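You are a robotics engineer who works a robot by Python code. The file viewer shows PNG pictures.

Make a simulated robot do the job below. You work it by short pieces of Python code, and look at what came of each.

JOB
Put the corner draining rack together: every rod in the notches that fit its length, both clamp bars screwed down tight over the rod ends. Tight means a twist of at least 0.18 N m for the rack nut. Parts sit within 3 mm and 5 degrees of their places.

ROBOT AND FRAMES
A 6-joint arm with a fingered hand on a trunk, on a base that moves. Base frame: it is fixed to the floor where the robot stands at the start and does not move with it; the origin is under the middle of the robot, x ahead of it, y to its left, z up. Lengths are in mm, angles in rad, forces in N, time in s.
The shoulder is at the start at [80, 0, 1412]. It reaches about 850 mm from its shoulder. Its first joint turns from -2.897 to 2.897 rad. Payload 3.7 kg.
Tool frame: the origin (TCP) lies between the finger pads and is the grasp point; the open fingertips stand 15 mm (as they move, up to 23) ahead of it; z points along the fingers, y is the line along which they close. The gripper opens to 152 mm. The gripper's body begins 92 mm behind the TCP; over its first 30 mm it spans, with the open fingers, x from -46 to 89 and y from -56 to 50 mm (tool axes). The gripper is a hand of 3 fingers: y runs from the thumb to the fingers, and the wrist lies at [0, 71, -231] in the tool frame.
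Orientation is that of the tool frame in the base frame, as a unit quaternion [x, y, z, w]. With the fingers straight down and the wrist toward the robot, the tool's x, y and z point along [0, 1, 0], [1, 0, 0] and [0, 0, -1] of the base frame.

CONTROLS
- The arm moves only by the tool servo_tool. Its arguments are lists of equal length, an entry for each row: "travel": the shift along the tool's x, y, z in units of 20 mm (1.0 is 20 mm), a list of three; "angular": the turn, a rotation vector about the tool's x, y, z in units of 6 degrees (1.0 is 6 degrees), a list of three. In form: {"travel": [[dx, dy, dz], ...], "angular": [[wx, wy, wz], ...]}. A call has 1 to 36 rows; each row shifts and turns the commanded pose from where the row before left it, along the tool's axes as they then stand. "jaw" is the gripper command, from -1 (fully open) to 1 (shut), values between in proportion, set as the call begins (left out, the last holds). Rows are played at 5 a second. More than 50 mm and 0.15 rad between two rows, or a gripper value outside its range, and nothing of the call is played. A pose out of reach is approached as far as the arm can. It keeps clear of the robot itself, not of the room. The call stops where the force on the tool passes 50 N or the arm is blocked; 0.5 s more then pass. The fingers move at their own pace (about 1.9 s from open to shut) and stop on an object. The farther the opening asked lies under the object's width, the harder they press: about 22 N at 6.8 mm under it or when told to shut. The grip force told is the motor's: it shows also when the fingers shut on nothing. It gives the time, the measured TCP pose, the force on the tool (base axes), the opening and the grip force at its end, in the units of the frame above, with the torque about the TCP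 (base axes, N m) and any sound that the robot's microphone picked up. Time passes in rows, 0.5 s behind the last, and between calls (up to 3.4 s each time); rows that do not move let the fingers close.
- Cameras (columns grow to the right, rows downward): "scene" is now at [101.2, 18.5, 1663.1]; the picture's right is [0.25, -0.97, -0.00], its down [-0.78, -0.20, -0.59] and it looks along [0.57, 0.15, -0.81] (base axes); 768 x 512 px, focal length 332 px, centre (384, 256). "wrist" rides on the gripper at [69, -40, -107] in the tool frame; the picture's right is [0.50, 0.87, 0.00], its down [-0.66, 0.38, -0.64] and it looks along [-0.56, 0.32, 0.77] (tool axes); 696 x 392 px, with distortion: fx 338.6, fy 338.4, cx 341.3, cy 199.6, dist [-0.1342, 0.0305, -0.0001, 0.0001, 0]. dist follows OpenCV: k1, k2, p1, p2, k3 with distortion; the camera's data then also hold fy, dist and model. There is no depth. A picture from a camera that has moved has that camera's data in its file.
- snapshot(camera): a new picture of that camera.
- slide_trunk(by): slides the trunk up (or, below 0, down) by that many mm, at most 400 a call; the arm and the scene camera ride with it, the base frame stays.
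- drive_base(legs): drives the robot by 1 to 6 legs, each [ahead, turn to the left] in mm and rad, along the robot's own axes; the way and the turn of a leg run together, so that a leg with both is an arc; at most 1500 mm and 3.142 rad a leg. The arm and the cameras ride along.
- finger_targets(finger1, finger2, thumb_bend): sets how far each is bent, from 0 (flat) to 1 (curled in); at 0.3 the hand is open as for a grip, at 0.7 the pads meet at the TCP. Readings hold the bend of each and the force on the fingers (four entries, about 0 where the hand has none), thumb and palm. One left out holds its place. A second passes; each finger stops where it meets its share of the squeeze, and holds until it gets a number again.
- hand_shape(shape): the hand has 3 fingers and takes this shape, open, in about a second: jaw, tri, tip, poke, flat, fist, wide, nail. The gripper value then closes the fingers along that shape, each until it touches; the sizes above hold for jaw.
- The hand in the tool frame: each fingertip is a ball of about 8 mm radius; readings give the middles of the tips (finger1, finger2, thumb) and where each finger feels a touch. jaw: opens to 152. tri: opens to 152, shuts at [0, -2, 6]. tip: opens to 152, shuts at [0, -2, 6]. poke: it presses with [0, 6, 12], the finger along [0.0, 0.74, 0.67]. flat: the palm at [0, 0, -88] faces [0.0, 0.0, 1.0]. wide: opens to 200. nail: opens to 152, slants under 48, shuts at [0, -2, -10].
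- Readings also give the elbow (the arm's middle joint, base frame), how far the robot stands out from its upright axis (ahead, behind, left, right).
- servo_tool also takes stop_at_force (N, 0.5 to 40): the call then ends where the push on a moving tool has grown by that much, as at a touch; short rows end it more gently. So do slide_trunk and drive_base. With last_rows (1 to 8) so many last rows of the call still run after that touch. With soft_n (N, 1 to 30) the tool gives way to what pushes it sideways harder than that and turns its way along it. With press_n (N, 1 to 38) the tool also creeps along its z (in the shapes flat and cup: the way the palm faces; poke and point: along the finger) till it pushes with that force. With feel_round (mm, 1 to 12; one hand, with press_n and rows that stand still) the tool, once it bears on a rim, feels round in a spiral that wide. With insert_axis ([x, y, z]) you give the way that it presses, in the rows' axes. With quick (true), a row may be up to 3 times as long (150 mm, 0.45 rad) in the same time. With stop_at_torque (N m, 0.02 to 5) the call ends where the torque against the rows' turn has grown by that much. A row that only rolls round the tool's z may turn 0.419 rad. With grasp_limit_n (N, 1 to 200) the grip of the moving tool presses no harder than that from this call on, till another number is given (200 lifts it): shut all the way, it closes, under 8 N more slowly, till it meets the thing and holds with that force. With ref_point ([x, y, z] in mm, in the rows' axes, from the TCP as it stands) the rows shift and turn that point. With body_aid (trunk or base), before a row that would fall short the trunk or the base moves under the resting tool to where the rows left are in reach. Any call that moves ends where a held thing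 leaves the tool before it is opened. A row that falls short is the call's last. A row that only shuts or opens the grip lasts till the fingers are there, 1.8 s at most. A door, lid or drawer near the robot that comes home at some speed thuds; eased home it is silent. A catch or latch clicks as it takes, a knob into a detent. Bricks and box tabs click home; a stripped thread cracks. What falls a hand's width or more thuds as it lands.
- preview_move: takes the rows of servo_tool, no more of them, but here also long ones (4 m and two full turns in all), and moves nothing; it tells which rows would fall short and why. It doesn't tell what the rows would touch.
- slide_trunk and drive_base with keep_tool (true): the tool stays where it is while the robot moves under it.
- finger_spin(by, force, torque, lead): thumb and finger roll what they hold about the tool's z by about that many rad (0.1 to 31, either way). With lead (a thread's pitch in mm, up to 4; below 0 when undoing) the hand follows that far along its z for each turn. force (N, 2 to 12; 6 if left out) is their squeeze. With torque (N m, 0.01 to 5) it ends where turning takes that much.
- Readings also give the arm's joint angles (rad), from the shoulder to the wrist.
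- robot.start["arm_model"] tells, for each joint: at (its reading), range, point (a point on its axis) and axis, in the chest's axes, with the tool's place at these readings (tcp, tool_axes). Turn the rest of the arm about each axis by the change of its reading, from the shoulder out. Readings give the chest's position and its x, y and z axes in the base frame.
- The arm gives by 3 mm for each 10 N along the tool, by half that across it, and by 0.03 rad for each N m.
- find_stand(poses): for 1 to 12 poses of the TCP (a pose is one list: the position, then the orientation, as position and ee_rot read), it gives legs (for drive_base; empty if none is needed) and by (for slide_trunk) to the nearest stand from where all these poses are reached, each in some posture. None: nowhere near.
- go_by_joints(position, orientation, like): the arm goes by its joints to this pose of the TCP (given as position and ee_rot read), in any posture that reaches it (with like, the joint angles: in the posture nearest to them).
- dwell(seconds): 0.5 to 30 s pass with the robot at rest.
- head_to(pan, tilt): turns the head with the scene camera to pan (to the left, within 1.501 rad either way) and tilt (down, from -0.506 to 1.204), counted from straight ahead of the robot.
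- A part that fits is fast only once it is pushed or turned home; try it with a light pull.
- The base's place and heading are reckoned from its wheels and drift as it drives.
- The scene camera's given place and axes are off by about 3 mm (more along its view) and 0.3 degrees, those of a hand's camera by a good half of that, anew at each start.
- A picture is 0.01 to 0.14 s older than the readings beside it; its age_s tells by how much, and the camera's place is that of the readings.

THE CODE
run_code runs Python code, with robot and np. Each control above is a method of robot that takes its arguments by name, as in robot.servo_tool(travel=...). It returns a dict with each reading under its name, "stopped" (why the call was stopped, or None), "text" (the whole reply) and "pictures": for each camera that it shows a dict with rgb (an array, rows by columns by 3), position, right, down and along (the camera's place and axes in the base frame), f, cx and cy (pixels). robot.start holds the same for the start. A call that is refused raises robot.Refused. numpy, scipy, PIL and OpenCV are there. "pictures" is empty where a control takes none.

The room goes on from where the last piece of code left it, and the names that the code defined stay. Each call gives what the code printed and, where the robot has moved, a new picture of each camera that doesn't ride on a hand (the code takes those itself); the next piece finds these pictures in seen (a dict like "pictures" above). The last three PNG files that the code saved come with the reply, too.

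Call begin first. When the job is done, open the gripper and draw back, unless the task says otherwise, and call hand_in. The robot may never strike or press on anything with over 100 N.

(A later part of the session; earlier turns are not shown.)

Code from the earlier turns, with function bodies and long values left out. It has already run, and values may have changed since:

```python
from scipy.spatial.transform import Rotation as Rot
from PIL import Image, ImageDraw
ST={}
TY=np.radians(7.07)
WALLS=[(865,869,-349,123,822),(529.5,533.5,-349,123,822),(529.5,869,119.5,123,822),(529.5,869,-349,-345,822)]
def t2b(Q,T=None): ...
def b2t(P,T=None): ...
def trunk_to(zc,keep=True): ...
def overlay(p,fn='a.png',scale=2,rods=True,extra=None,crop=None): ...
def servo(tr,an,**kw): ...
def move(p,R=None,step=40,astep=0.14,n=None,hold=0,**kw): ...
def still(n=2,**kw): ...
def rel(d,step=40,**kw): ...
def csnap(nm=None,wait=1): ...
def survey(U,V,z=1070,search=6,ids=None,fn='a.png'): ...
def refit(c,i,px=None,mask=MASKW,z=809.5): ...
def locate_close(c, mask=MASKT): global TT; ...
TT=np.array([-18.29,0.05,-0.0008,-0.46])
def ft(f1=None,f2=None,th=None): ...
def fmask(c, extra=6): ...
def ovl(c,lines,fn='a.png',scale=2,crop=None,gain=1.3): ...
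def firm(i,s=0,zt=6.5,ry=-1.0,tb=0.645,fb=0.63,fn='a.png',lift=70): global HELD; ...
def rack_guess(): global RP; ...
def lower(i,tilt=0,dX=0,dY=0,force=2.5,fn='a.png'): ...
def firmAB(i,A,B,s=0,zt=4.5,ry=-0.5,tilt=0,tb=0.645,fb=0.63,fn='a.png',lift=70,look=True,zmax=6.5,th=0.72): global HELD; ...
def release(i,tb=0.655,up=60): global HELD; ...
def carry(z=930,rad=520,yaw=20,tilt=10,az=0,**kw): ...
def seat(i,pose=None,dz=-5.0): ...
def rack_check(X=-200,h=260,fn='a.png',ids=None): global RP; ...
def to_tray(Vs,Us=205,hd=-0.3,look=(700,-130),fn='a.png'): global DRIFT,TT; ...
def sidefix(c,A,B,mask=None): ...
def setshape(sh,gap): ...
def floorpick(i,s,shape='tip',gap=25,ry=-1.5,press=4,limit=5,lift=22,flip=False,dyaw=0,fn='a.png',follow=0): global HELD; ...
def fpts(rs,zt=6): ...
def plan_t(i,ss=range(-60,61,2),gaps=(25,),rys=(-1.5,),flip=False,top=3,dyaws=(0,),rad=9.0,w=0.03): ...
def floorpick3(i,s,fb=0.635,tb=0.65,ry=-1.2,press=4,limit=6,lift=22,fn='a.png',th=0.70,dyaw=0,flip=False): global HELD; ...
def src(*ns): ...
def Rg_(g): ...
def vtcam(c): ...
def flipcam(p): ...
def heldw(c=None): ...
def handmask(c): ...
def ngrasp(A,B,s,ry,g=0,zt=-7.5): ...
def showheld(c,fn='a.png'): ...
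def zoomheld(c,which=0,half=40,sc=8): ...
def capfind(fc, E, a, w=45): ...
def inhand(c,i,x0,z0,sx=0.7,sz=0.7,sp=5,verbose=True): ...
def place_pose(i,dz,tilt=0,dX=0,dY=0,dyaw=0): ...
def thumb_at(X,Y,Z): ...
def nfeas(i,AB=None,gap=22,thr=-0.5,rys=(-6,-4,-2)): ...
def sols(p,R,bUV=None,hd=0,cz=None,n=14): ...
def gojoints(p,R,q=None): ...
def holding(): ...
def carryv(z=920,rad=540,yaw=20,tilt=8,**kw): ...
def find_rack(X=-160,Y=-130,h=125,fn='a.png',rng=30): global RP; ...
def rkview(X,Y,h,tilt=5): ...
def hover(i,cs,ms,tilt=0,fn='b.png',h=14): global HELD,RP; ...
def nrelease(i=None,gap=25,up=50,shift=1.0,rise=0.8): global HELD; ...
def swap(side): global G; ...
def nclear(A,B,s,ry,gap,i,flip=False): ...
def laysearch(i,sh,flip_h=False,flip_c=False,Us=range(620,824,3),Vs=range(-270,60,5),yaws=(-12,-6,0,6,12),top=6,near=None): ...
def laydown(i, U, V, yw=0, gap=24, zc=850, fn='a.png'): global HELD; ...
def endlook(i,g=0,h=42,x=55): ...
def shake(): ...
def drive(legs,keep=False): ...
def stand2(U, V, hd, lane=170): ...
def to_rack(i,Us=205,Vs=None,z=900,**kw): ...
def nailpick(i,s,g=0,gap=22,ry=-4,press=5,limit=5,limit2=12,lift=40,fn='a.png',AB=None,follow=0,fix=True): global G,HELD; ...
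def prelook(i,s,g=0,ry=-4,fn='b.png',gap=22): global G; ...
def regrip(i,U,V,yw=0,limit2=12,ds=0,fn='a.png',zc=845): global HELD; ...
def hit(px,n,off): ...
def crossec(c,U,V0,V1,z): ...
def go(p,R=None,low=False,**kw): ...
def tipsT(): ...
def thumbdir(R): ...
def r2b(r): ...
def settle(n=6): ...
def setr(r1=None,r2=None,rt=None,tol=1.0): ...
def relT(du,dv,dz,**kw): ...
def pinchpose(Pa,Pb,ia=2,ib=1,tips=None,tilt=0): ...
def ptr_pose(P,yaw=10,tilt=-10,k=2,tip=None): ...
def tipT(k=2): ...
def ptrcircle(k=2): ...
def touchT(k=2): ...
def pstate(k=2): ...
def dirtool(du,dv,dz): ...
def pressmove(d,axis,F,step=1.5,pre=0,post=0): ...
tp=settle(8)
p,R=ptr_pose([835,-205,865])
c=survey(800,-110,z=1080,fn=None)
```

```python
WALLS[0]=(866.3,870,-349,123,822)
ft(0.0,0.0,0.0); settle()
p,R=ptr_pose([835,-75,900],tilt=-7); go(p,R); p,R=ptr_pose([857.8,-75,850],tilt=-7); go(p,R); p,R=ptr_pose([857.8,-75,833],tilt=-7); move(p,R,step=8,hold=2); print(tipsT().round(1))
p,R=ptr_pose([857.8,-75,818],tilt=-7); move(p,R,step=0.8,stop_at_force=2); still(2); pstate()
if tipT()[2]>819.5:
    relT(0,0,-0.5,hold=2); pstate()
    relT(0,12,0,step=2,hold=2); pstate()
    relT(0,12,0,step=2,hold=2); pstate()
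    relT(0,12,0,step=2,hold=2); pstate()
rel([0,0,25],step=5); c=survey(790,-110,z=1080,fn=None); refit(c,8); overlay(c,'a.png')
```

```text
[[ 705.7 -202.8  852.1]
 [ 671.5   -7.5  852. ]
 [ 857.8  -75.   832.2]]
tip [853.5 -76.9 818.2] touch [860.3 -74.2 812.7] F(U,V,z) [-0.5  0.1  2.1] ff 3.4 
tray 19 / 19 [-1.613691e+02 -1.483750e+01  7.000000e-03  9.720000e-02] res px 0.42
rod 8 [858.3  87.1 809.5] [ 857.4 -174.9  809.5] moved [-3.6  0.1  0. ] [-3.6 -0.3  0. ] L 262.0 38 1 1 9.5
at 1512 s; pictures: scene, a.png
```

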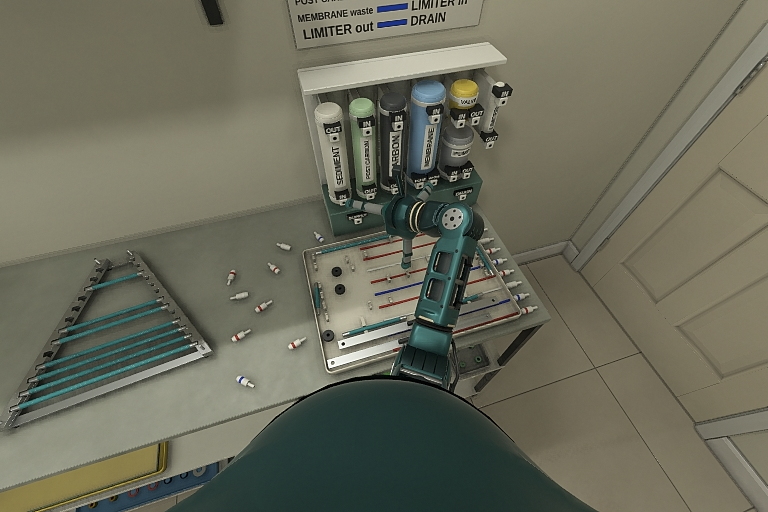

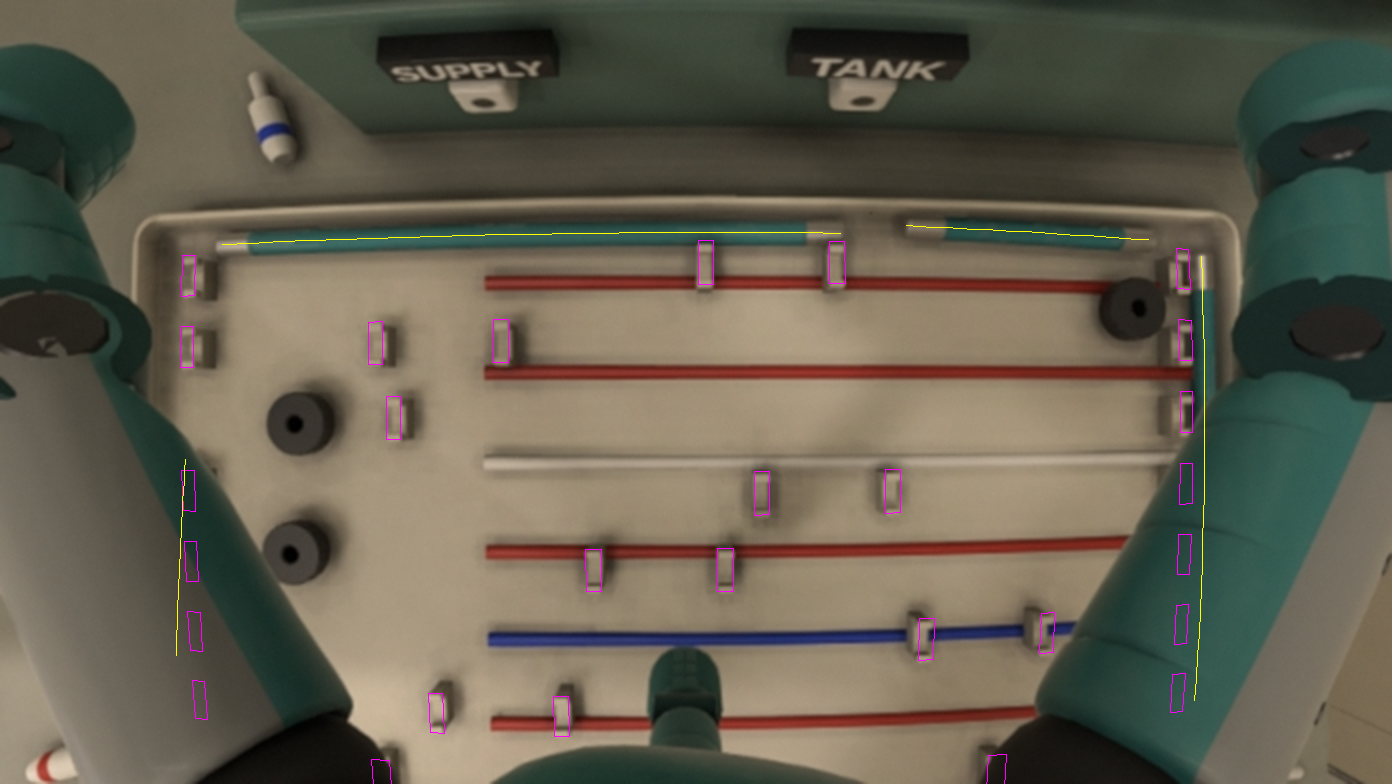

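```python
ft(0.0,0.0,0.0); settle()
p,R=ptr_pose([835,-75,900],tilt=-5); go(p,R); p,R=ptr_pose([855.5,-75,850],tilt=-5); go(p,R); c=csnap(wait=2); locate_close(c,fmask(c))
p,R=ptr_pose([855.5,-75,833],tilt=-5); move(p,R,step=8,hold=2); print(tipsT().round(1))
for z in (827,824,822.5,821.3,820.3):
    p,R=ptr_pose([855.5,-75,z],tilt=-5,tip=tp[2]); move(p,R,step=1,hold=2); pstate()
    if ST['r']['finger forces'][4]>2: break
```

```text
close fix 11 [-0.96  0.7   0.   -0.44]
[[ 702.4 -203.   847.1]
 [ 668.    -5.6  846.2]
 [ 855.8  -75.   833.5]]
tip [855.6 -75.2 827.7] touch None F(U,V,z) [ 0.2  0.2 -0.4] ff 0.0 
tip [855.4 -75.9 825. ] touch None F(U,V,z) [ 0.1 -0.2 -0.1] ff 0.0 
tip [855.7 -75.8 823.1] touch None F(U,V,z) [ 0.3 -0.2 -0.1] ff 0.0 
tip [855.8 -75.5 821.9] touch None F(U,V,z) [ 0.  -0.2 -0.1] ff 0.2 
tip [855.6 -75.9 821.1] touch [858.5 -75.4 812.9] F(U,V,z) [0.2 0.4 0.4] ff 0.3
at 1523 s; pictures: scene
```

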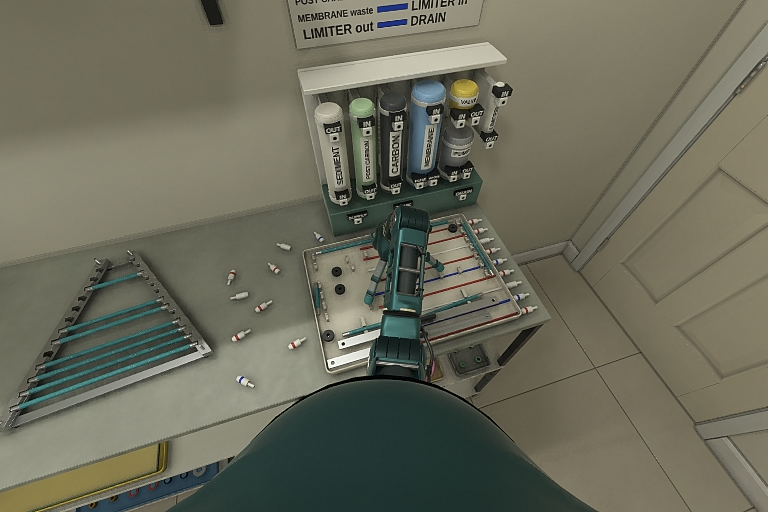

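```python
for k in range(4):
    relT(0,0,-0.5,hold=2); pstate()
    if ST['r']['finger forces'][4]>1.5: break
for k in range(3): relT(0,12,0,step=2,hold=2); pstate()
rel([0,0,25],step=5); c=survey(790,-110,z=1080,fn=None); refit(c,8,px=None); overlay(c,'a.png')
```

```text
tip [855.6 -76.  820.7] touch [857.7 -76.4 813.7] F(U,V,z) [0.2 0.5 0.6] ff 0.4 
tip [852.6 -76.1 820.2] touch [856.6 -73.7 813.2] F(U,V,z) [-0.4 -0.   1.4] ff 1.9 
tip [855.  -63.2 820.4] touch None F(U,V,z) [0.2 0.  0. ] ff 0.1 
tip [855.2 -51.  820.1] touch None F(U,V,z) [ 0.1 -0.2 -0.1] ff 0.1 
tip [854.9 -39.3 819.8] touch None F(U,V,z) [-0.2  0.2  0.1] ff 0.1 
tray 18 / 18 [-1.601793e+02 -1.479990e+01  6.200000e-03  1.149000e-01] res px 0.47
rod 8 [861.5  88.7 809.5] [ 861.  -173.3  809.5] moved [ 3.1  1.6 -0. ] [ 3.6  1.6 -0. ] L 262.0 38 1 1 9.0
at 1537 s; pictures: scene, a.png
```

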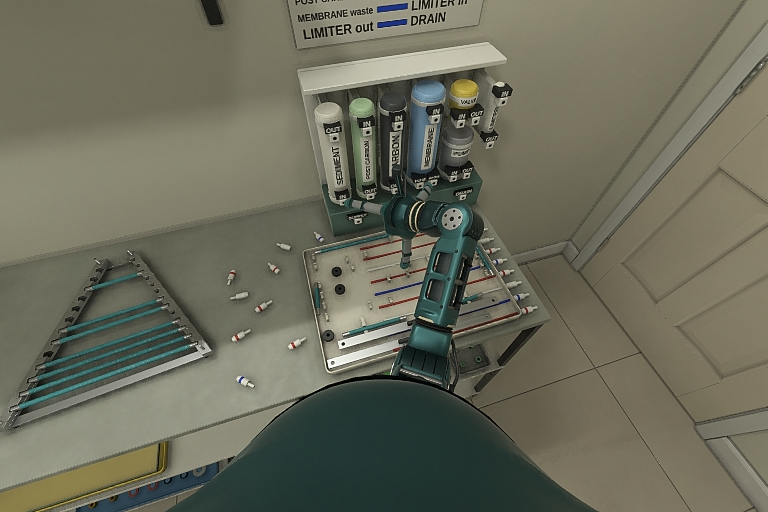

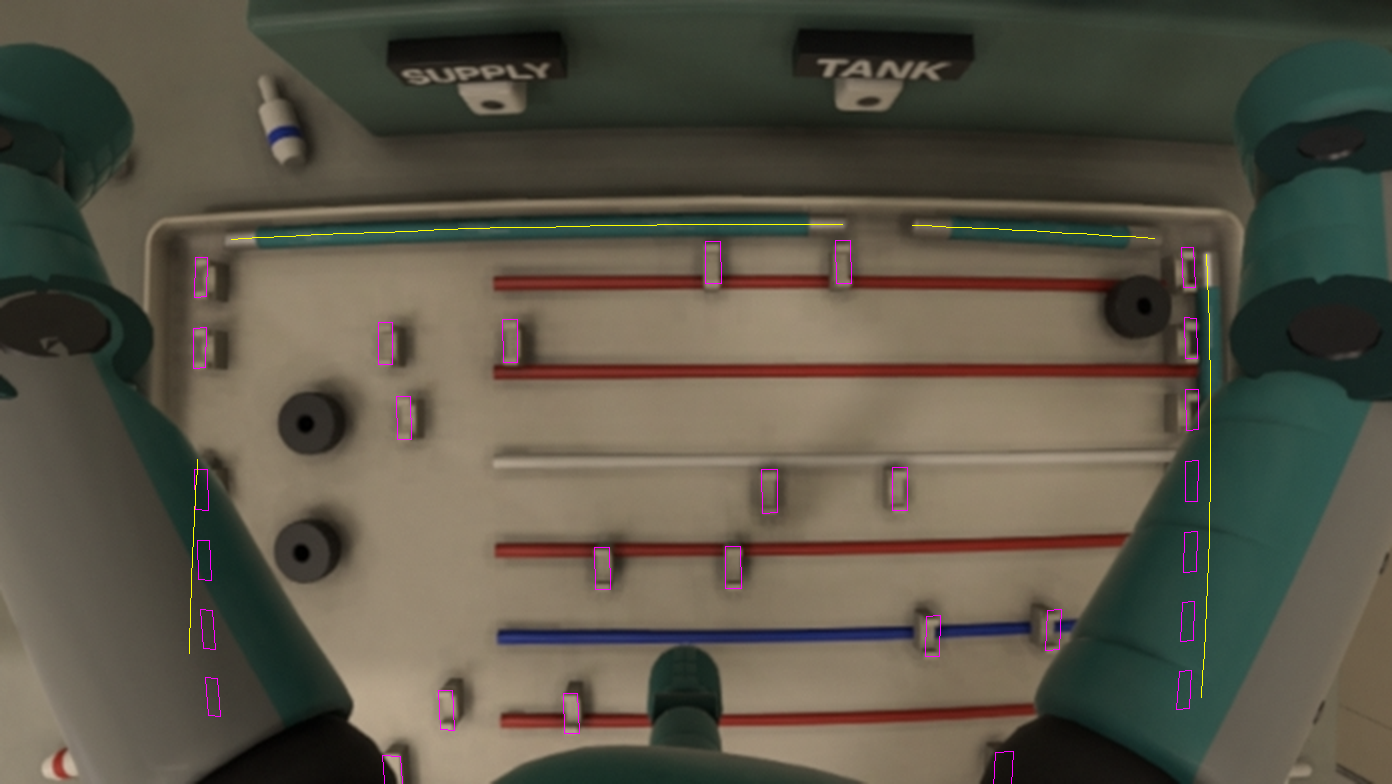

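```python
ft(0.0,0.0,0.0); tp=settle()
def pp_(U,V,z,tilt=-5,yaw=10): return ptr_pose([U,V,z],tilt=tilt,yaw=yaw,tip=tp[2])
go(*pp_(835,-75,900)); go(*pp_(854,-75,850)); c=csnap(wait=2); locate_close(c,fmask(c))
move(*pp_(854,-75,833),step=8); move(*pp_(854,-75,823.2),step=2,hold=2); pstate()
for U in (858,860,862,864):
    move(*pp_(U,-75,823.2),step=1,hold=2); pstate()
    if ST['r']['finger forces'][4]>1.2: break
for k in range(7):
    relT(0,0,-0.6,hold=2); pstate()
    if ST['r']['mean force'][2]>2: break
```

```text
close fix 11 [-1.2   0.59  0.   -0.37]
tip [853.9 -75.4 823.2] touch None F(U,V,z) [-0.3 -0.2 -0.4] ff 0.0 
tip [857.6 -75.  823.1] touch None F(U,V,z) [-0.2  0.5 -0.1] ff 0.0 
tip [857.7 -74.9 822. ] touch [867.4 -78.4 818.3] F(U,V,z) [-1.  -0.6  0.1] ff 0.7 
tip [857.9 -75.3 822.2] touch [866.2 -80.  815.9] F(U,V,z) [-2.8 -0.2  0.9] ff 0.7 
tip [859.6 -74.4 822.2] touch [867.7 -79.3 816.3] F(U,V,z) [-3.4  0.4  0.9] ff 4.3 
tip [861.  -75.5 821.9] touch [868.3 -79.7 816. ] F(U,V,z) [-3.5 -0.4  0.9] ff 1.9 
tip [861.  -75.9 821.9] touch [869.9 -79.1 817.9] F(U,V,z) [-3.2  0.3  0.2] ff 0.6 
tip [861.1 -75.3 820.3] touch [870.8 -79.8 816.3] F(U,V,z) [-3.1 -0.4  0.1] ff 1.8 
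tip [862.5 -75.6 820.3] touch [870.9 -79.4 815.7] F(U,V,z) [-2.7 -0.1  0.1] ff 2.2 
tip [862.  -76.4 820.5] touch [868.8 -78.1 814.8] F(U,V,z) [-2.1 -0.4  0.2] ff 2.1 
tip [861.1 -76.7 820.5] touch [867.2 -78.3 814.6] F(U,V,z) [-3.2 -0.2  1.1] ff 1.6 
tip [860.4 -75.8 818.9] touch [867.1 -77.8 813.3] F(U,V,z) [-4.3 -0.8  2.2] ff 4.3
at 1558 s; pictures: scene
```

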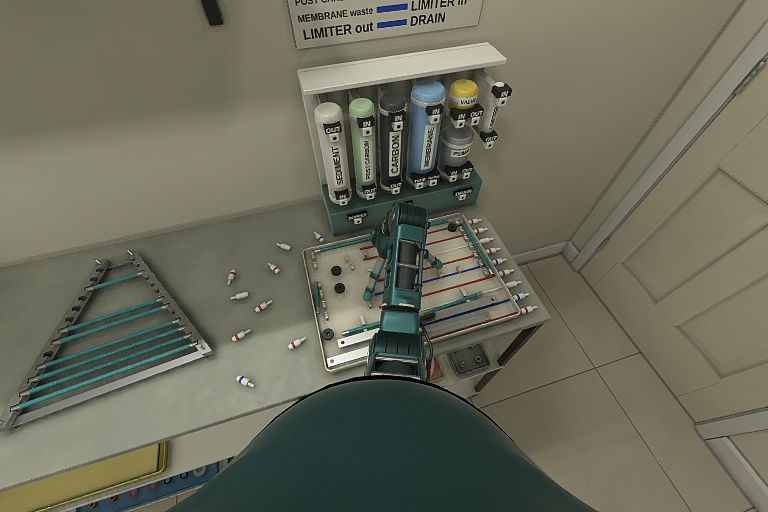

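```python
relT(-2.0,0,0,hold=2); pstate()
for k in range(3): relT(0,11,0,step=2,hold=2); pstate()
relT(-3,0,2); rel([0,0,25],step=5); T0=TT.copy(); c=survey(790,-110,z=1080,fn=None,search=10); print(TT-T0); refit(c,8,px=None); overlay(c,'a.png')
```

```text
tip [860.6 -76.2 820.6] touch [868.3 -77.2 814.4] F(U,V,z) [-1.8 -0.3  0.9] ff 3.7 
tip [860.9 -65.8 820.3] touch [865.3 -66.7 814.7] F(U,V,z) [-0.5 -0.2  1.3] ff 2.9 
tip [859.4 -54.1 820.4] touch [862.2 -53.8 814. ] F(U,V,z) [-1.1 -0.4  1.5] ff 1.1 
tip [859.6 -43.1 820.5] touch [863.5 -42.3 813.8] F(U,V,z) [-1.4 -0.6  0.9] ff 0.8 
tray 13 / 17 [-1.58440e+02 -1.41584e+01  5.40000e-03 -2.19800e-01] res px 0.22
tray 12 / 12 [-1.583823e+02 -1.412310e+01  5.300000e-03 -1.867000e-01] res px 0.24
[ 2.99878095e+00  8.62264202e-02 -8.83524710e-04  6.90500852e-02]
rod 8 [861.3  88.9 809.5] [ 860.7 -173.   809.5] moved [-0.2  0.2  0. ] [-0.3  0.3  0. ] L 262.0 38 1 1 9.0
at 1573 s; pictures: scene, a.png
```

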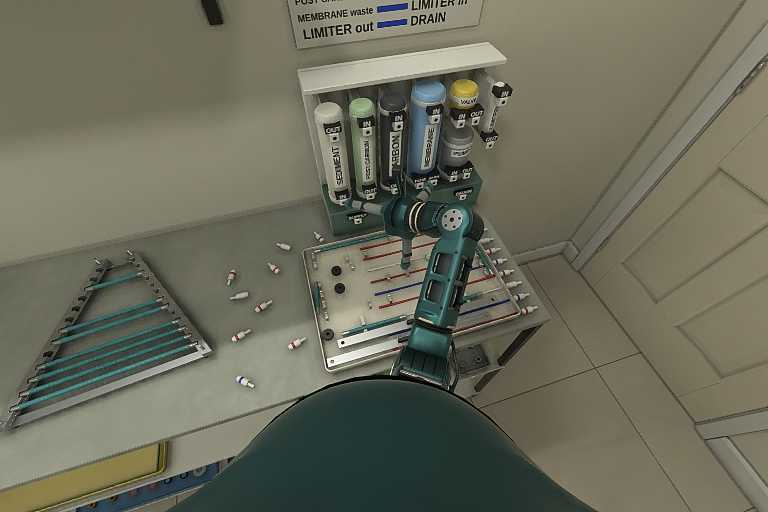

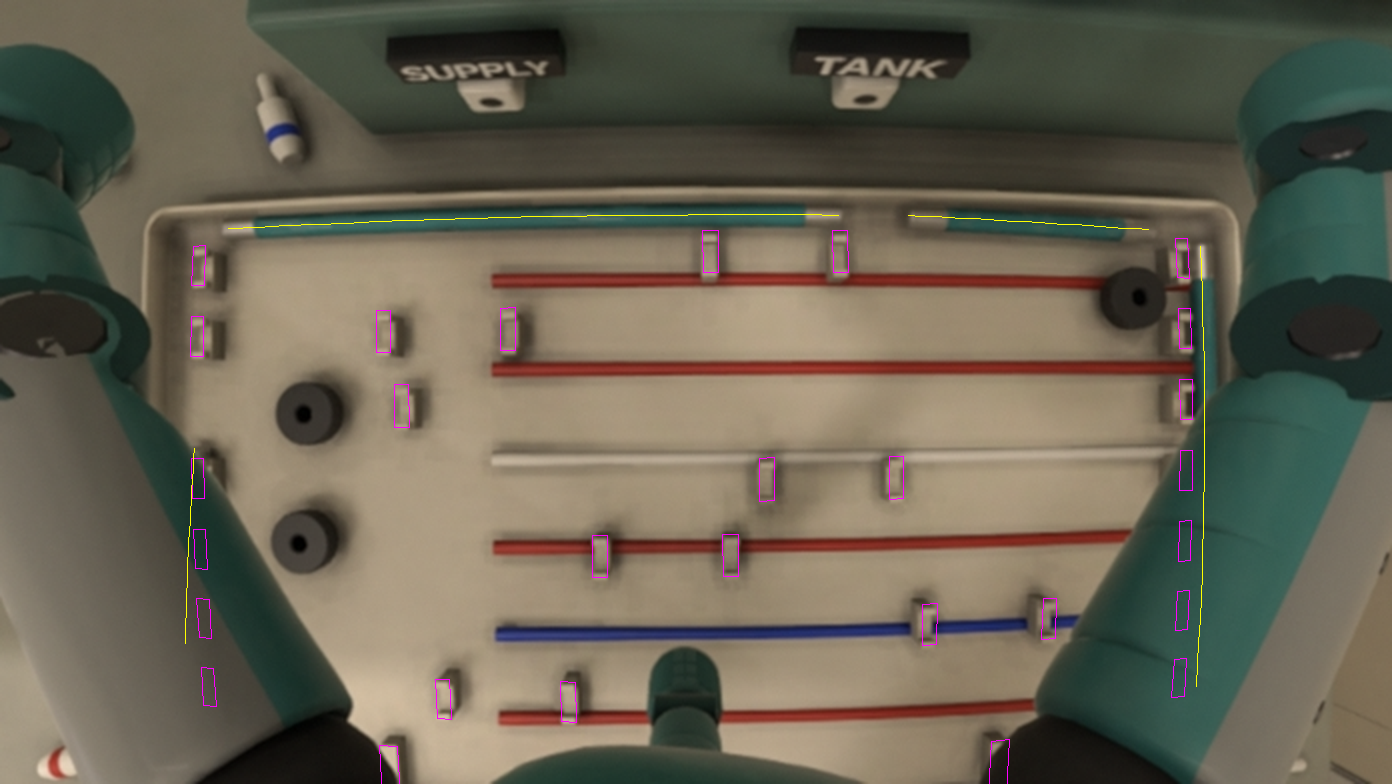

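```python
ft(0.0,0.0,0.0); tp=settle()
go(*pp_(835,-80,900)); go(*pp_(854,-80,850)); c=csnap(wait=2); locate_close(c,fmask(c))
move(*pp_(854,-80,833),step=8); move(*pp_(854,-80,823.0),step=2,hold=2)
for U in (858,859,860,861):
    move(*pp_(U,-80,823.0),step=1,hold=2); pstate()
    if ST['r']['mean force'][0]<-0.9: break
pressmove([0,0,0.01],[0,0,-1],3.5,pre=5); pstate(); print(ST['r']['fingertips'][2])
for k in range(3):
    if tipT()[2]<817: break
    pressmove([0,11,0],[0,0,-1],4,step=2); pstate()
relT(-2,0,3); rel([0,0,25],step=5); T0=TT.copy(); c=survey(790,-110,z=1080,fn=None,search=10); print(TT-T0); refit(c,8,px=None); overlay(c,'a.png')
```

```text
close fix 7 [ 0.08  0.24  0.   -0.17]
tip [857.8 -80.3 823.1] touch None F(U,V,z) [ 0.1 -0.1  0.3] ff 0.0 
tip [857.4 -80.6 823.9] touch None F(U,V,z) [-1.3  0.1  0.1] ff 0.3 
tip [858.4 -81.3 820.2] touch [861.3 -80.6 814.7] F(U,V,z) [-1.6  0.1  1.3] ff 1.9 
[0.2, -114.7, -14.5]
tip [857.5 -72.1 819.8] touch [860.1 -71.6 813.7] F(U,V,z) [-1.5 -0.1  2.9] ff 3.7 
tip [857.2 -60.1 820.4] touch [861.7 -60.6 815. ] F(U,V,z) [-3.4 -1.4  3.3] ff 5.0 
tip [858.4 -51.1 819.9] touch [860.8 -50.4 813.8] F(U,V,z) [-0.6 -0.5  4.1] ff 4.0 
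tray 12 / 16 [-1.573602e+02 -1.427340e+01  4.600000e-03 -2.761000e-01] res px 0.21
tray 11 / 11 [-1.573063e+02 -1.422980e+01  4.600000e-03 -2.150000e-01] res px 0.14
[ 9.92877844e-01 -3.45120710e-01 -6.54112976e-04  1.44435471e-01]
rod 8 [861.3  89.2 809.5] [ 860.6 -172.7  809.5] moved [ 0.   0.3 -0. ] [-0.1  0.3 -0. ] L 261.9 38 1 1 9.0
at 1597 s; pictures: scene, a.png
```

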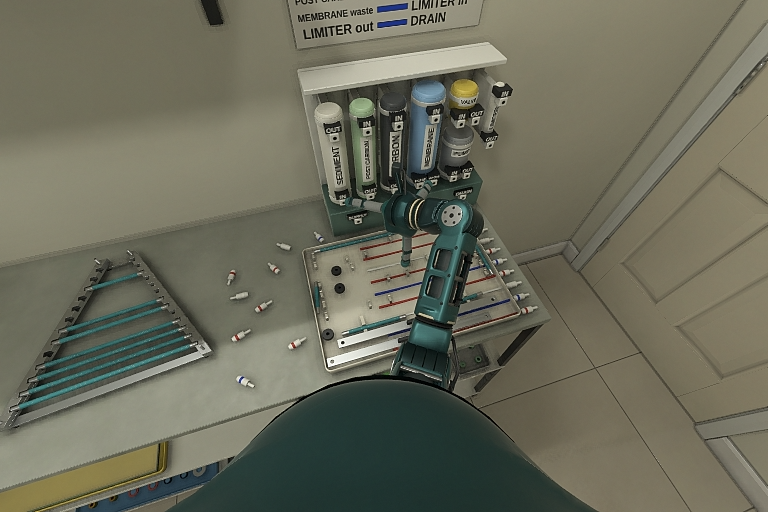

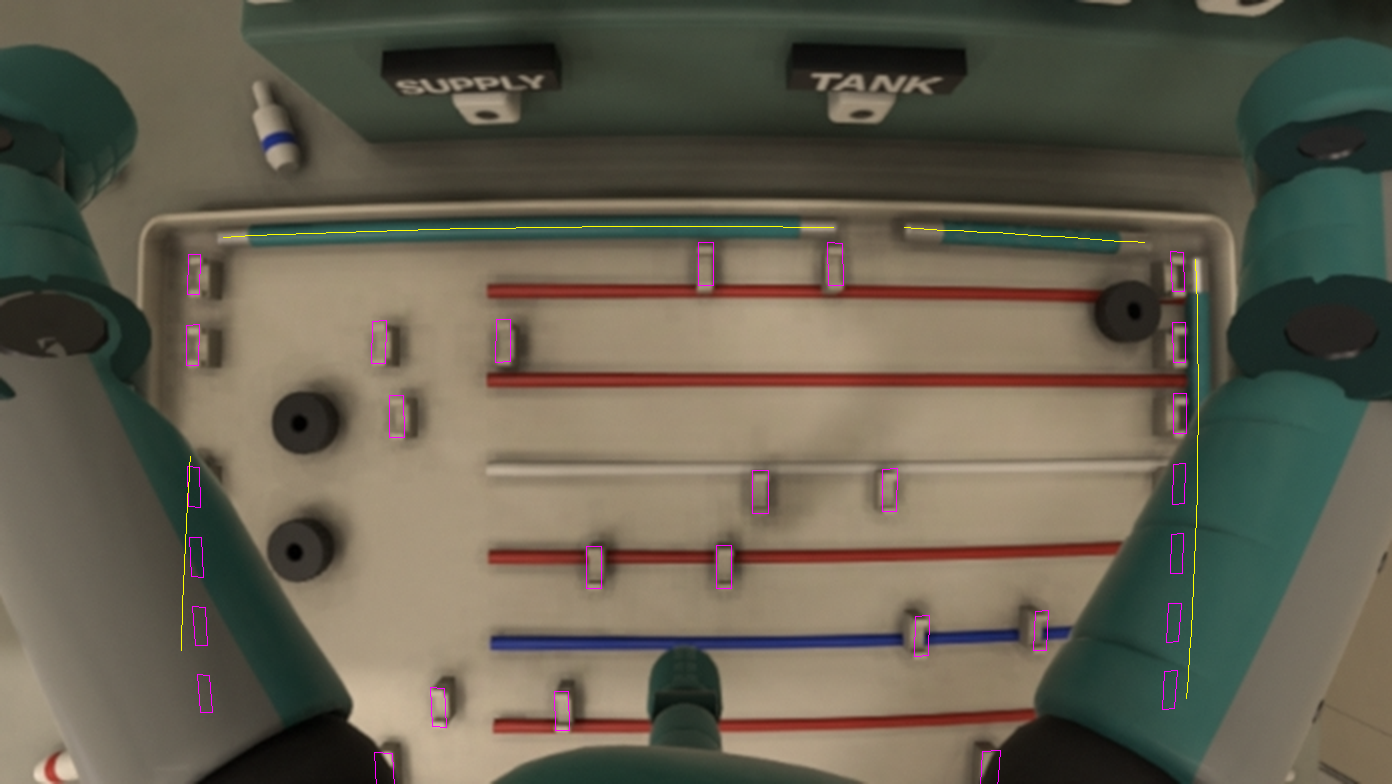

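```python
def stroke(U0,V,dU,F=1.2,tilt=-6,yaw=10,dV=0,zlo=818.5,first=False):
    if first:
        go(*pp_(U0-20,V,890,tilt,yaw)); go(*pp_(U0-3,V,848,tilt,yaw)); c=csnap(wait=2); locate_close(c,fmask(c))
    move(*pp_(U0-3,V,828,tilt,yaw),step=8); move(*pp_(U0-3,V,823.5,tilt,yaw),step=3); move(*pp_(U0,V,823.5,tilt,yaw),step=1.5,hold=2); f0=ST['r']['mean force'][2]
    z=823.5
    while z>zlo:
        z-=0.8; move(*pp_(U0,V,z,tilt,yaw),hold=2)
        if ST['r']['mean force'][2]-min(f0,0)>F: break
    pstate()
    relT(dU,dV,-0.3,step=1,hold=1); pstate(); relT(0,0,10,step=2)
ft(0.0,0.0,0.0); tp=settle()
stroke(858,-250,-6,first=True); c=csnap(); overlay(c,'b.png')
stroke(858,-250,-12); relT(-10,0,30); c=survey(790,-190,z=1080,fn='a.png')
```

```text
close fix 7 [-0.38 -0.2   0.    0.18]
tip [ 857.4 -249.3  818.3] touch [ 862.2 -252.3  814.4] F(U,V,z) [-4.   0.1  2.4] ff 8.7 
tip [ 852.3 -249.3  819.5] touch [ 860.  -246.5  813.4] F(U,V,z) [1.4 0.3 1.7] ff 0.9 
tip [ 858.5 -250.   819.8] touch [ 863.4 -250.5  813.9] F(U,V,z) [-2.4 -0.   1.7] ff 2.8 
tip [ 846.3 -249.8  820.3] touch None F(U,V,z) [-0.1 -0.5 -0.3] ff 0.0 
tray 14 / 15 [-1.571386e+02 -1.447590e+01  5.600000e-03  1.860000e-01] res px 0.15
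at 1631 s; pictures: scene, b.png, a.png
```

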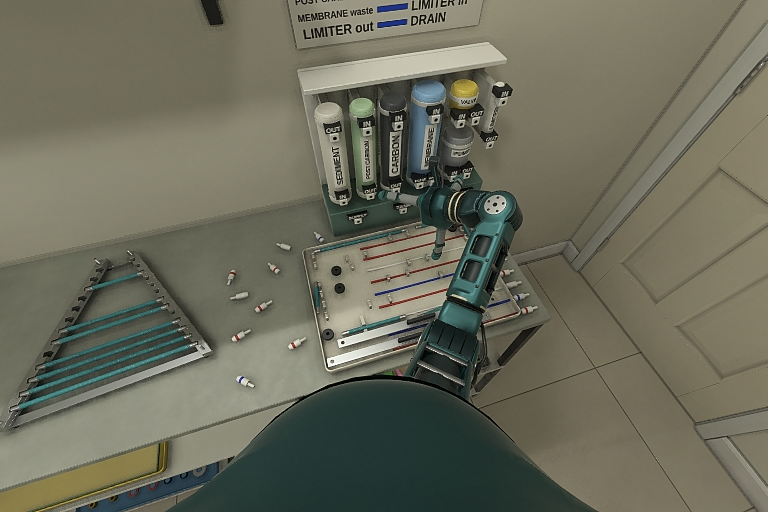

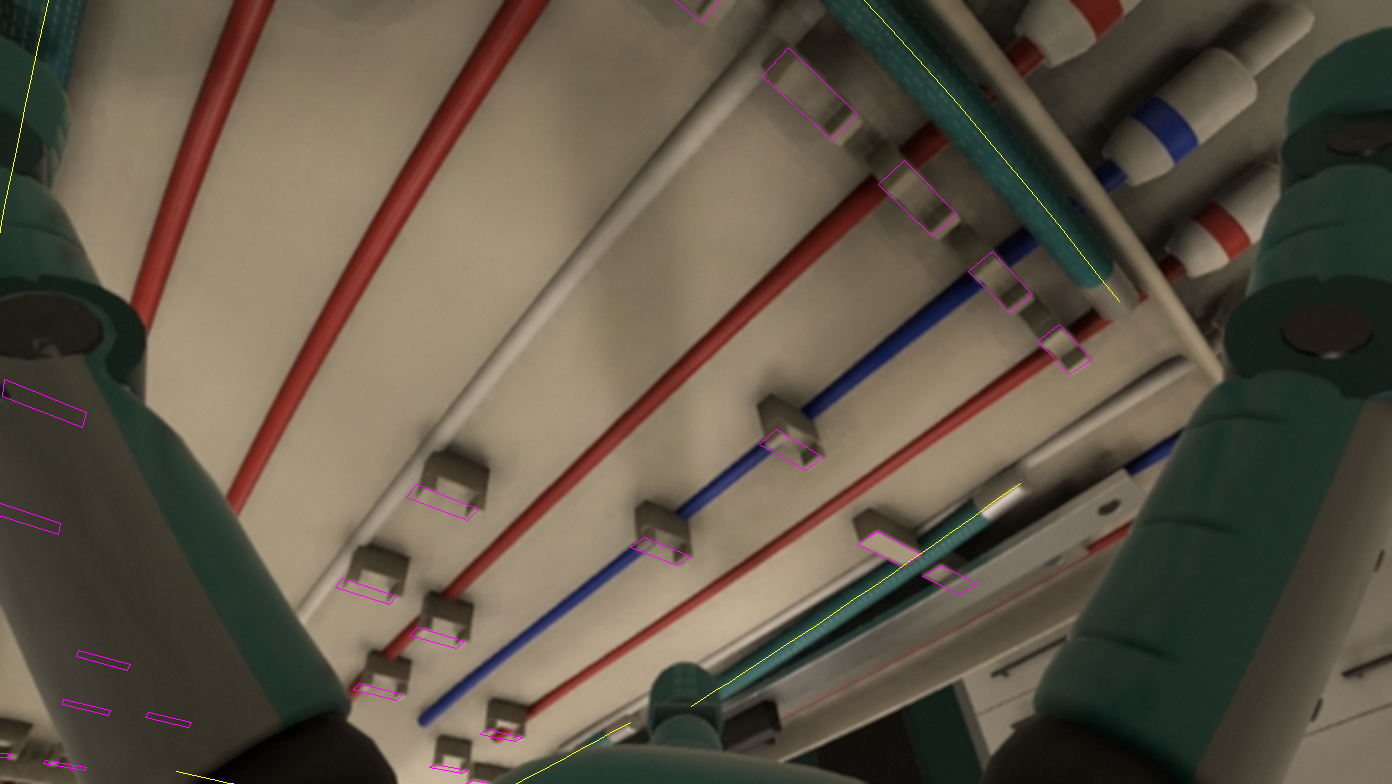

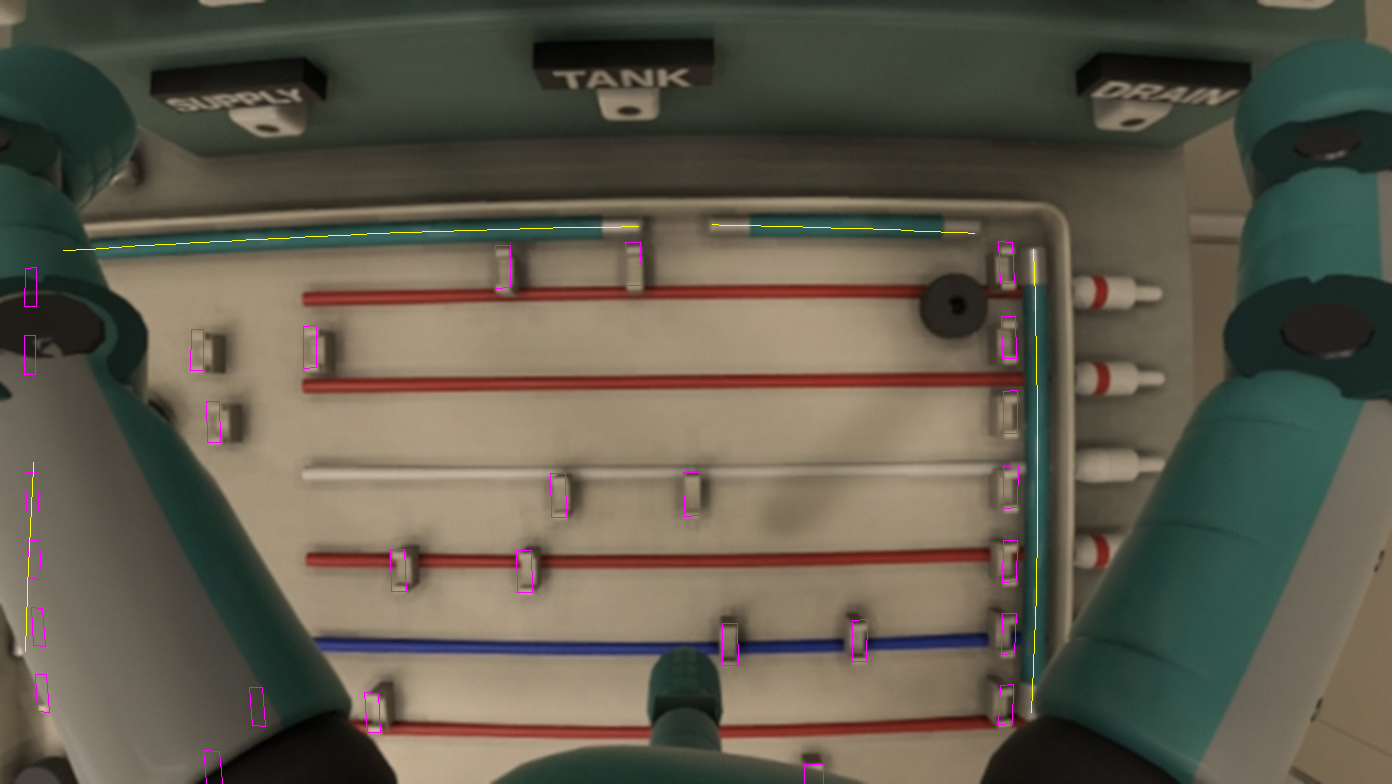

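```python
refit(c,1); refit(c,5); refit(c,8)
def Fv():
    r=ST['r']; return Rot.from_rotvec([0,0,TY+TT[2]]).as_matrix().T@np.array(r.get('mean force') or r['force'])
def feel(d,axis,thr,nmax,sign=1,verbose=True,hold=3):
    # small steps until the mean force along axis has changed by thr
    still(4); f0=Fv()[axis]
    for k in range(nmax):
        relT(*d,hold=hold); f=Fv()[axis]-f0
        if sign*f>thr:
            if verbose: pstate()
            return True
    if verbose: print('nothing felt',end=' '); pstate()
    return False
ft(0.0,0.0,0.0); tp=settle(); TL=-22
print(sols(*pp_(857,-245,820,TL),n=6))
go(*pp_(835,-245,890,TL)); go(*pp_(853,-245,848,TL)); c=csnap(wait=2); locate_close(c,fmask(c))
move(*pp_(853,-245,830,TL),step=8); move(*pp_(853,-245,824.0,TL),step=2); move(*pp_(855.5,-245,824.0,TL),step=2,hold=2); pstate()
feel((0.6,0,0),0,0.6,10,-1); relT(-0.5,0,0)
feel((0,0,-0.6),2,0.7,10,1)
c=csnap(wait=0); overlay(c,'a.png',scale=4,crop=(0,0,200,160))
```

```text
rod 1 [ 860.7 -202.4  809.5] [ 860.3 -311.2  809.5] moved [-0.2  0.2 -0. ] [ 2.7  0.5 -0. ] L 108.8 23 1 1 9.0
rod 5 [ 850.9 -337.4  809.5] [ 654.4 -336.5  809.5] moved [-0.3 -0.1 -0. ] [-0.3  0.5 -0. ] L 196.2 48 1 0 9.5
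rod 8 [861.5  88.9 809.5] [ 860.6 -173.   809.5] moved [ 0.2 -0.3  0. ] [-0.  -0.3 -0. ] L 262.2 34 0 1 8.9
[]
Traceback (most recent call last):
  File "code166", line 16, in <module>
    go(*pp_(835,-245,890,TL)); go(*pp_(853,-245,848,TL)); c=csnap(wait=2); locate_close(c,fmask(c))
                               ~~^^^^^^^^^^^^^^^^^^^^^^^
  File "code144", line 8, in go
    return _go(p,R,**kw)
  File "code10", line 10, in go
    if w>1: raise RuntimeError('unreachable %s %s'%(w,q.round(2)))
            ^^^^^^^^^^^^^^^^^^^^^^^^^^^^^^^^^^^^^^^^^^^^^^^^^^^^^^
RuntimeError: unreachable 5.84729022110625 [ 0.3   1.18  0.    0.24  0.24 -1.18  2.29]
at 1635 s; pictures: scene
```

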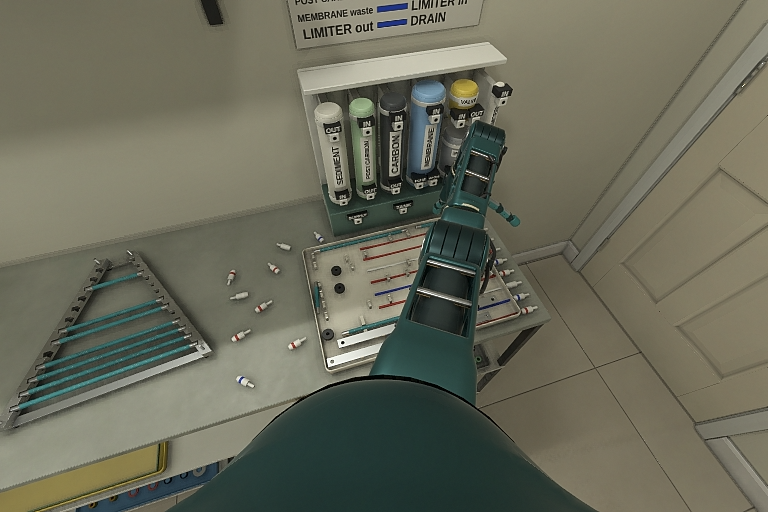

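```python
print(sols(*pp_(857,-245,820,TL),n=6,cz=1190),sols(*pp_(857,-245,820,-18),n=6,cz=1190))
go(*pp_(810,-245,900,-15)); trunk_to(1190); TL=-20
go(*pp_(853,-245,848,TL)); c=csnap(wait=2); locate_close(c,fmask(c))
move(*pp_(853,-245,830,TL),step=8); move(*pp_(853,-245,824.0,TL),step=2); move(*pp_(855.5,-245,824.0,TL),step=2,hold=2); pstate()
feel((0.6,0,0),0,0.6,10,-1); relT(-0.5,0,0)
feel((0,0,-0.6),2,0.7,10,1)
c=csnap(wait=0); overlay(c,'a.png',scale=4,crop=(0,0,200,160))
```

```text
[([0.3, 1.2, 0.0, 0.47, 0.22, -1.45, 2.36], 0.44)] [([0.32, 1.09, 0.0, 0.7, 0.27, -1.51, 2.37], 0.5)]
trunk None [27.2, 104.6, 1190.1] [568.4, -191.2, 919.5]
close fix 8 [-0.07  0.54  0.    0.21]
tip [ 855.  -245.1  823.5] touch None F(U,V,z) [ 0.  -0.2 -0. ] ff 0.0 
tip [ 857.7 -246.   822.2] touch [ 865.8 -249.1  822.6] F(U,V,z) [-1.1  0.2 -0.3] ff 1.6 
tip [ 856.8 -245.5  820. ] touch [ 863.7 -248.5  819.1] F(U,V,z) [-1.9  0.4  1.4] ff 1.9
at 1655 s; pictures: scene, a.png
```

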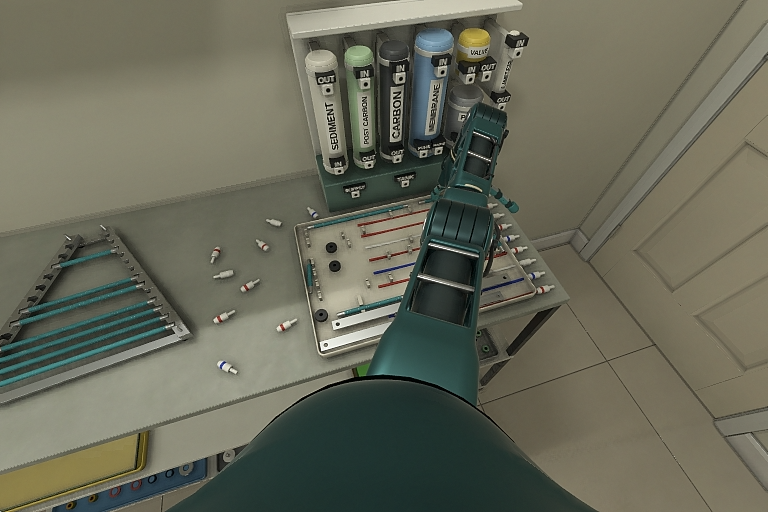

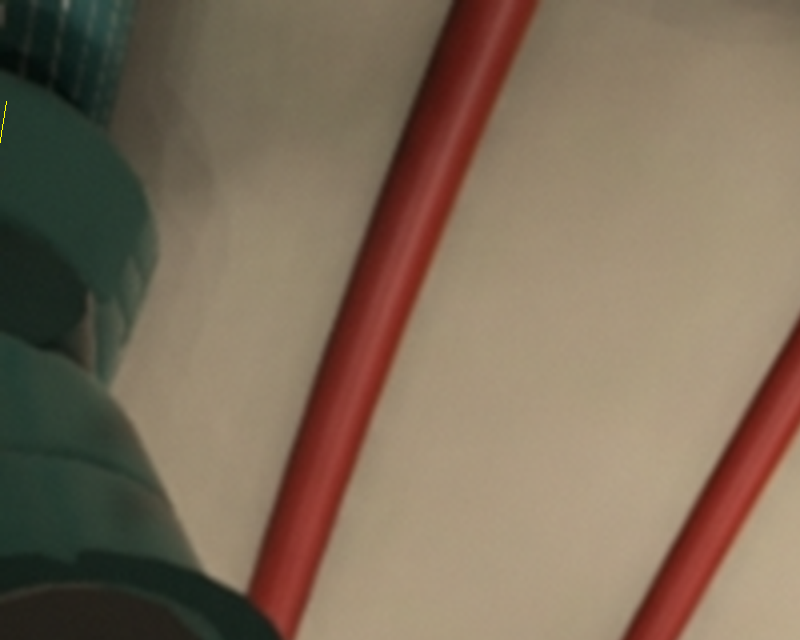

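```python
ims=[]
def corner(c): return Image.fromarray(np.clip(c['rgb']*1.8,0,255).astype(np.uint8)).crop((0,0,100,80)).resize((300,240),Image.LANCZOS)
ims.append(corner(c))
for k in range(4):
    relT(-3,0,0,step=1,hold=3); pstate(); ims.append(corner(csnap(wait=0)))
I=Image.new('RGB',(1500,240)); [I.paste(im,(300*k,0)) for k,im in enumerate(ims)]; I.save('a.png')
```

```text
tip [ 855.7 -244.9  820.3] touch None F(U,V,z) [-0.2 -0.2  0.1] ff 0.3 
tip [ 851.  -244.7  820.8] touch None F(U,V,z) [-0.2  0.   0.1] ff 0.0 
tip [ 850.5 -245.1  820.8] touch None F(U,V,z) [0.5 0.1 0. ] ff 0.0 
tip [ 847.6 -244.9  820.6] touch None F(U,V,z) [-0.1  0.   0.1] ff 0.1
at 1661 s; pictures: scene, a.png
```

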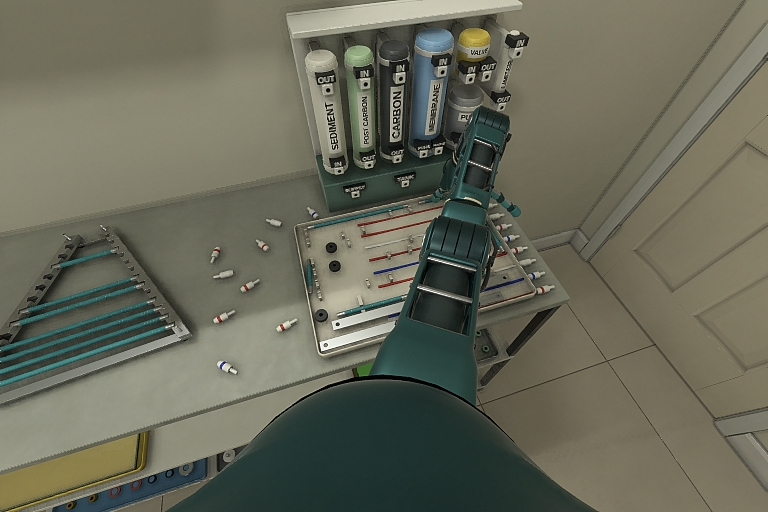

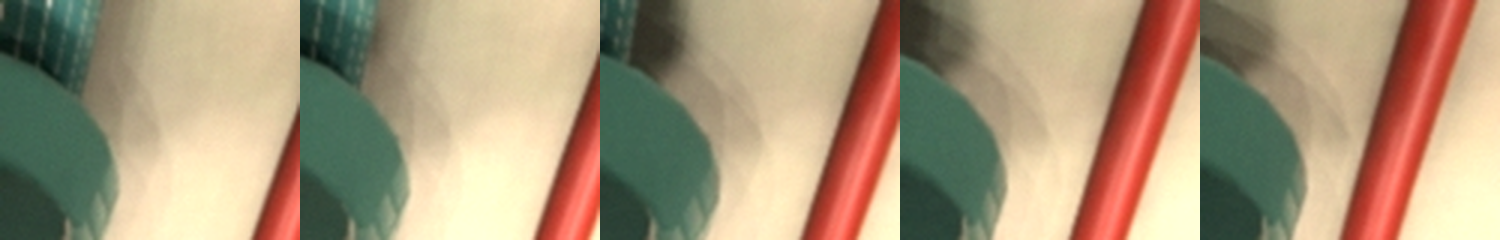

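```python
relT(-10,0,30); ft(th=0.3); tp=settle(10); print(tp[2]); TL=-15
print(sols(*pp_(857,-245,820,TL),n=6))
go(*pp_(853,-245,845,TL)); move(*pp_(853,-245,830,TL),step=8); move(*pp_(853,-245,824.0,TL),step=2); move(*pp_(855.5,-245,824.0,TL),step=2,hold=2); pstate()
feel((0.6,0,0),0,0.5,10,-1); relT(-1.0,0,0)
pressmove([0,0,0.01],[0,0,-1],1.5,pre=14); pstate(); print(ST['r']['fingertips'][2])
ims=[]
def corner(c): return Image.fromarray(np.clip(c['rgb']*1.8,0,255).astype(np.uint8)).crop((60,0,200,112)).resize((300,240),Image.LANCZOS)
ims.append(corner(csnap(wait=0)))
for k in range(4):
    if tipT()[2]<816: break
    pressmove([-3,0,0],[0,0,-1],1.2,step=0.75); pstate(); ims.append(corner(csnap(wait=0)))
I=Image.new('RGB',(1500,240)); [I.paste(im,(300*k,0)) for k,im in enumerate(ims)]; I.save('a.png')
```

```text
[  0.1 -88.8   4.9]
[([0.3, 1.21, 0.0, 0.44, 0.31, -1.34, 2.34], 0.4)]
tip [ 855.6 -245.   824.5] touch None F(U,V,z) [-0.2 -0.6 -0.1] ff 0.0 
tip [ 859.8 -244.5  826.6] touch [ 867.4 -248.   822.3] F(U,V,z) [-1.5  0.1  0.2] ff 3.7 
tip [ 858.9 -244.9  824. ] touch [ 866.  -249.1  820.3] F(U,V,z) [-3.5 -0.6  1.4] ff 3.8 
[0.3, -92.2, 3.4]
tip [ 859.  -244.4  826.6] touch [ 866.4 -247.8  822.1] F(U,V,z) [-2.4 -0.3  0.8] ff 1.9 
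tip [ 856.9 -244.8  824.5] touch [ 864.6 -248.   820.6] F(U,V,z) [-2.3 -0.7 -0.2] ff 2.3 
tip [ 857.8 -244.   825.3] touch [ 865.9 -247.3  821.1] F(U,V,z) [-1.  -0.3  0.2] ff 1.4 
tip [ 858.6 -243.8  825.1] touch [ 866.8 -247.8  822.1] F(U,V,z) [-2.3 -0.1  0.7] ff 2.0
at 1682 s; pictures: scene, a.png
```

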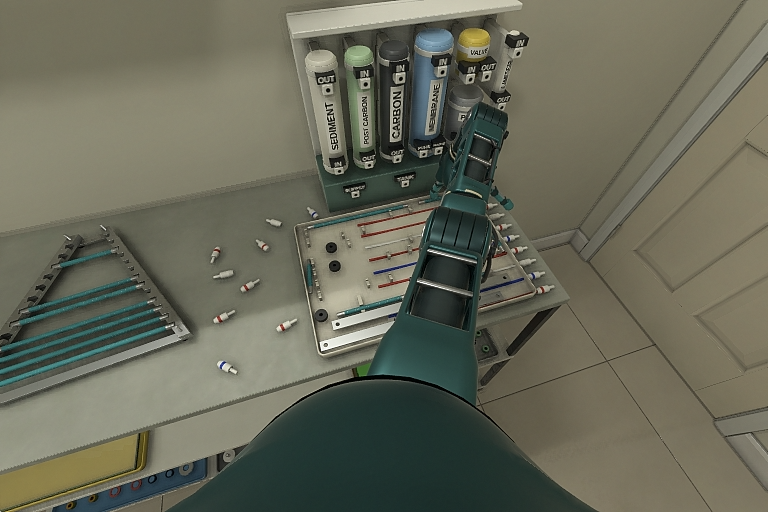

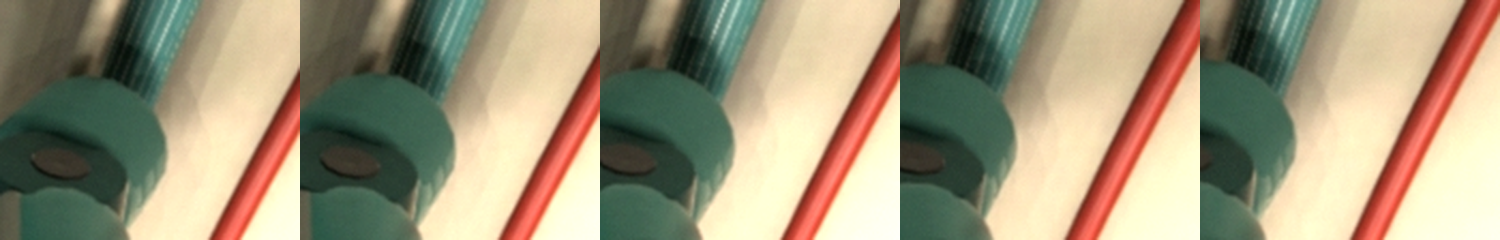

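```python
relT(-3,0,25,step=5); ft(0.0,0.0,0.0); tp=settle(10); print(tp[2]); TL=-18
go(*pp_(845,-215,855,TL)); c=csnap(wait=2); locate_close(c,fmask(c))
move(*pp_(856,-190,835,TL),step=10); move(*pp_(856,-190,822,TL),step=3,hold=1); pstate()
move(*pp_(856.5,-190,808,TL),step=1.2,stop_at_force=1.8); still(3); pstate()
relT(0,0,0.8,hold=2); pstate(); c=csnap(wait=0); overlay(c,'a.png',scale=4,crop=(0,0,200,160))
```

```text
[   0.  -115.6  -15.4]
close fix 9 [-0.91  1.04  0.   -0.37]
tip [ 856.2 -190.2  821.7] touch None F(U,V,z) [0.  0.2 0.2] ff 0.0 
tip [ 855.  -189.4  809.6] touch [ 854.5 -189.6  803.9] F(U,V,z) [-0.2 -0.2  2. ] ff 3.1 
tip [ 851.3 -190.6  810.1] touch [ 855.  -189.8  803.2] F(U,V,z) [0.3 0.6 2.3] ff 2.8
at 1694 s; pictures: scene, a.png
```

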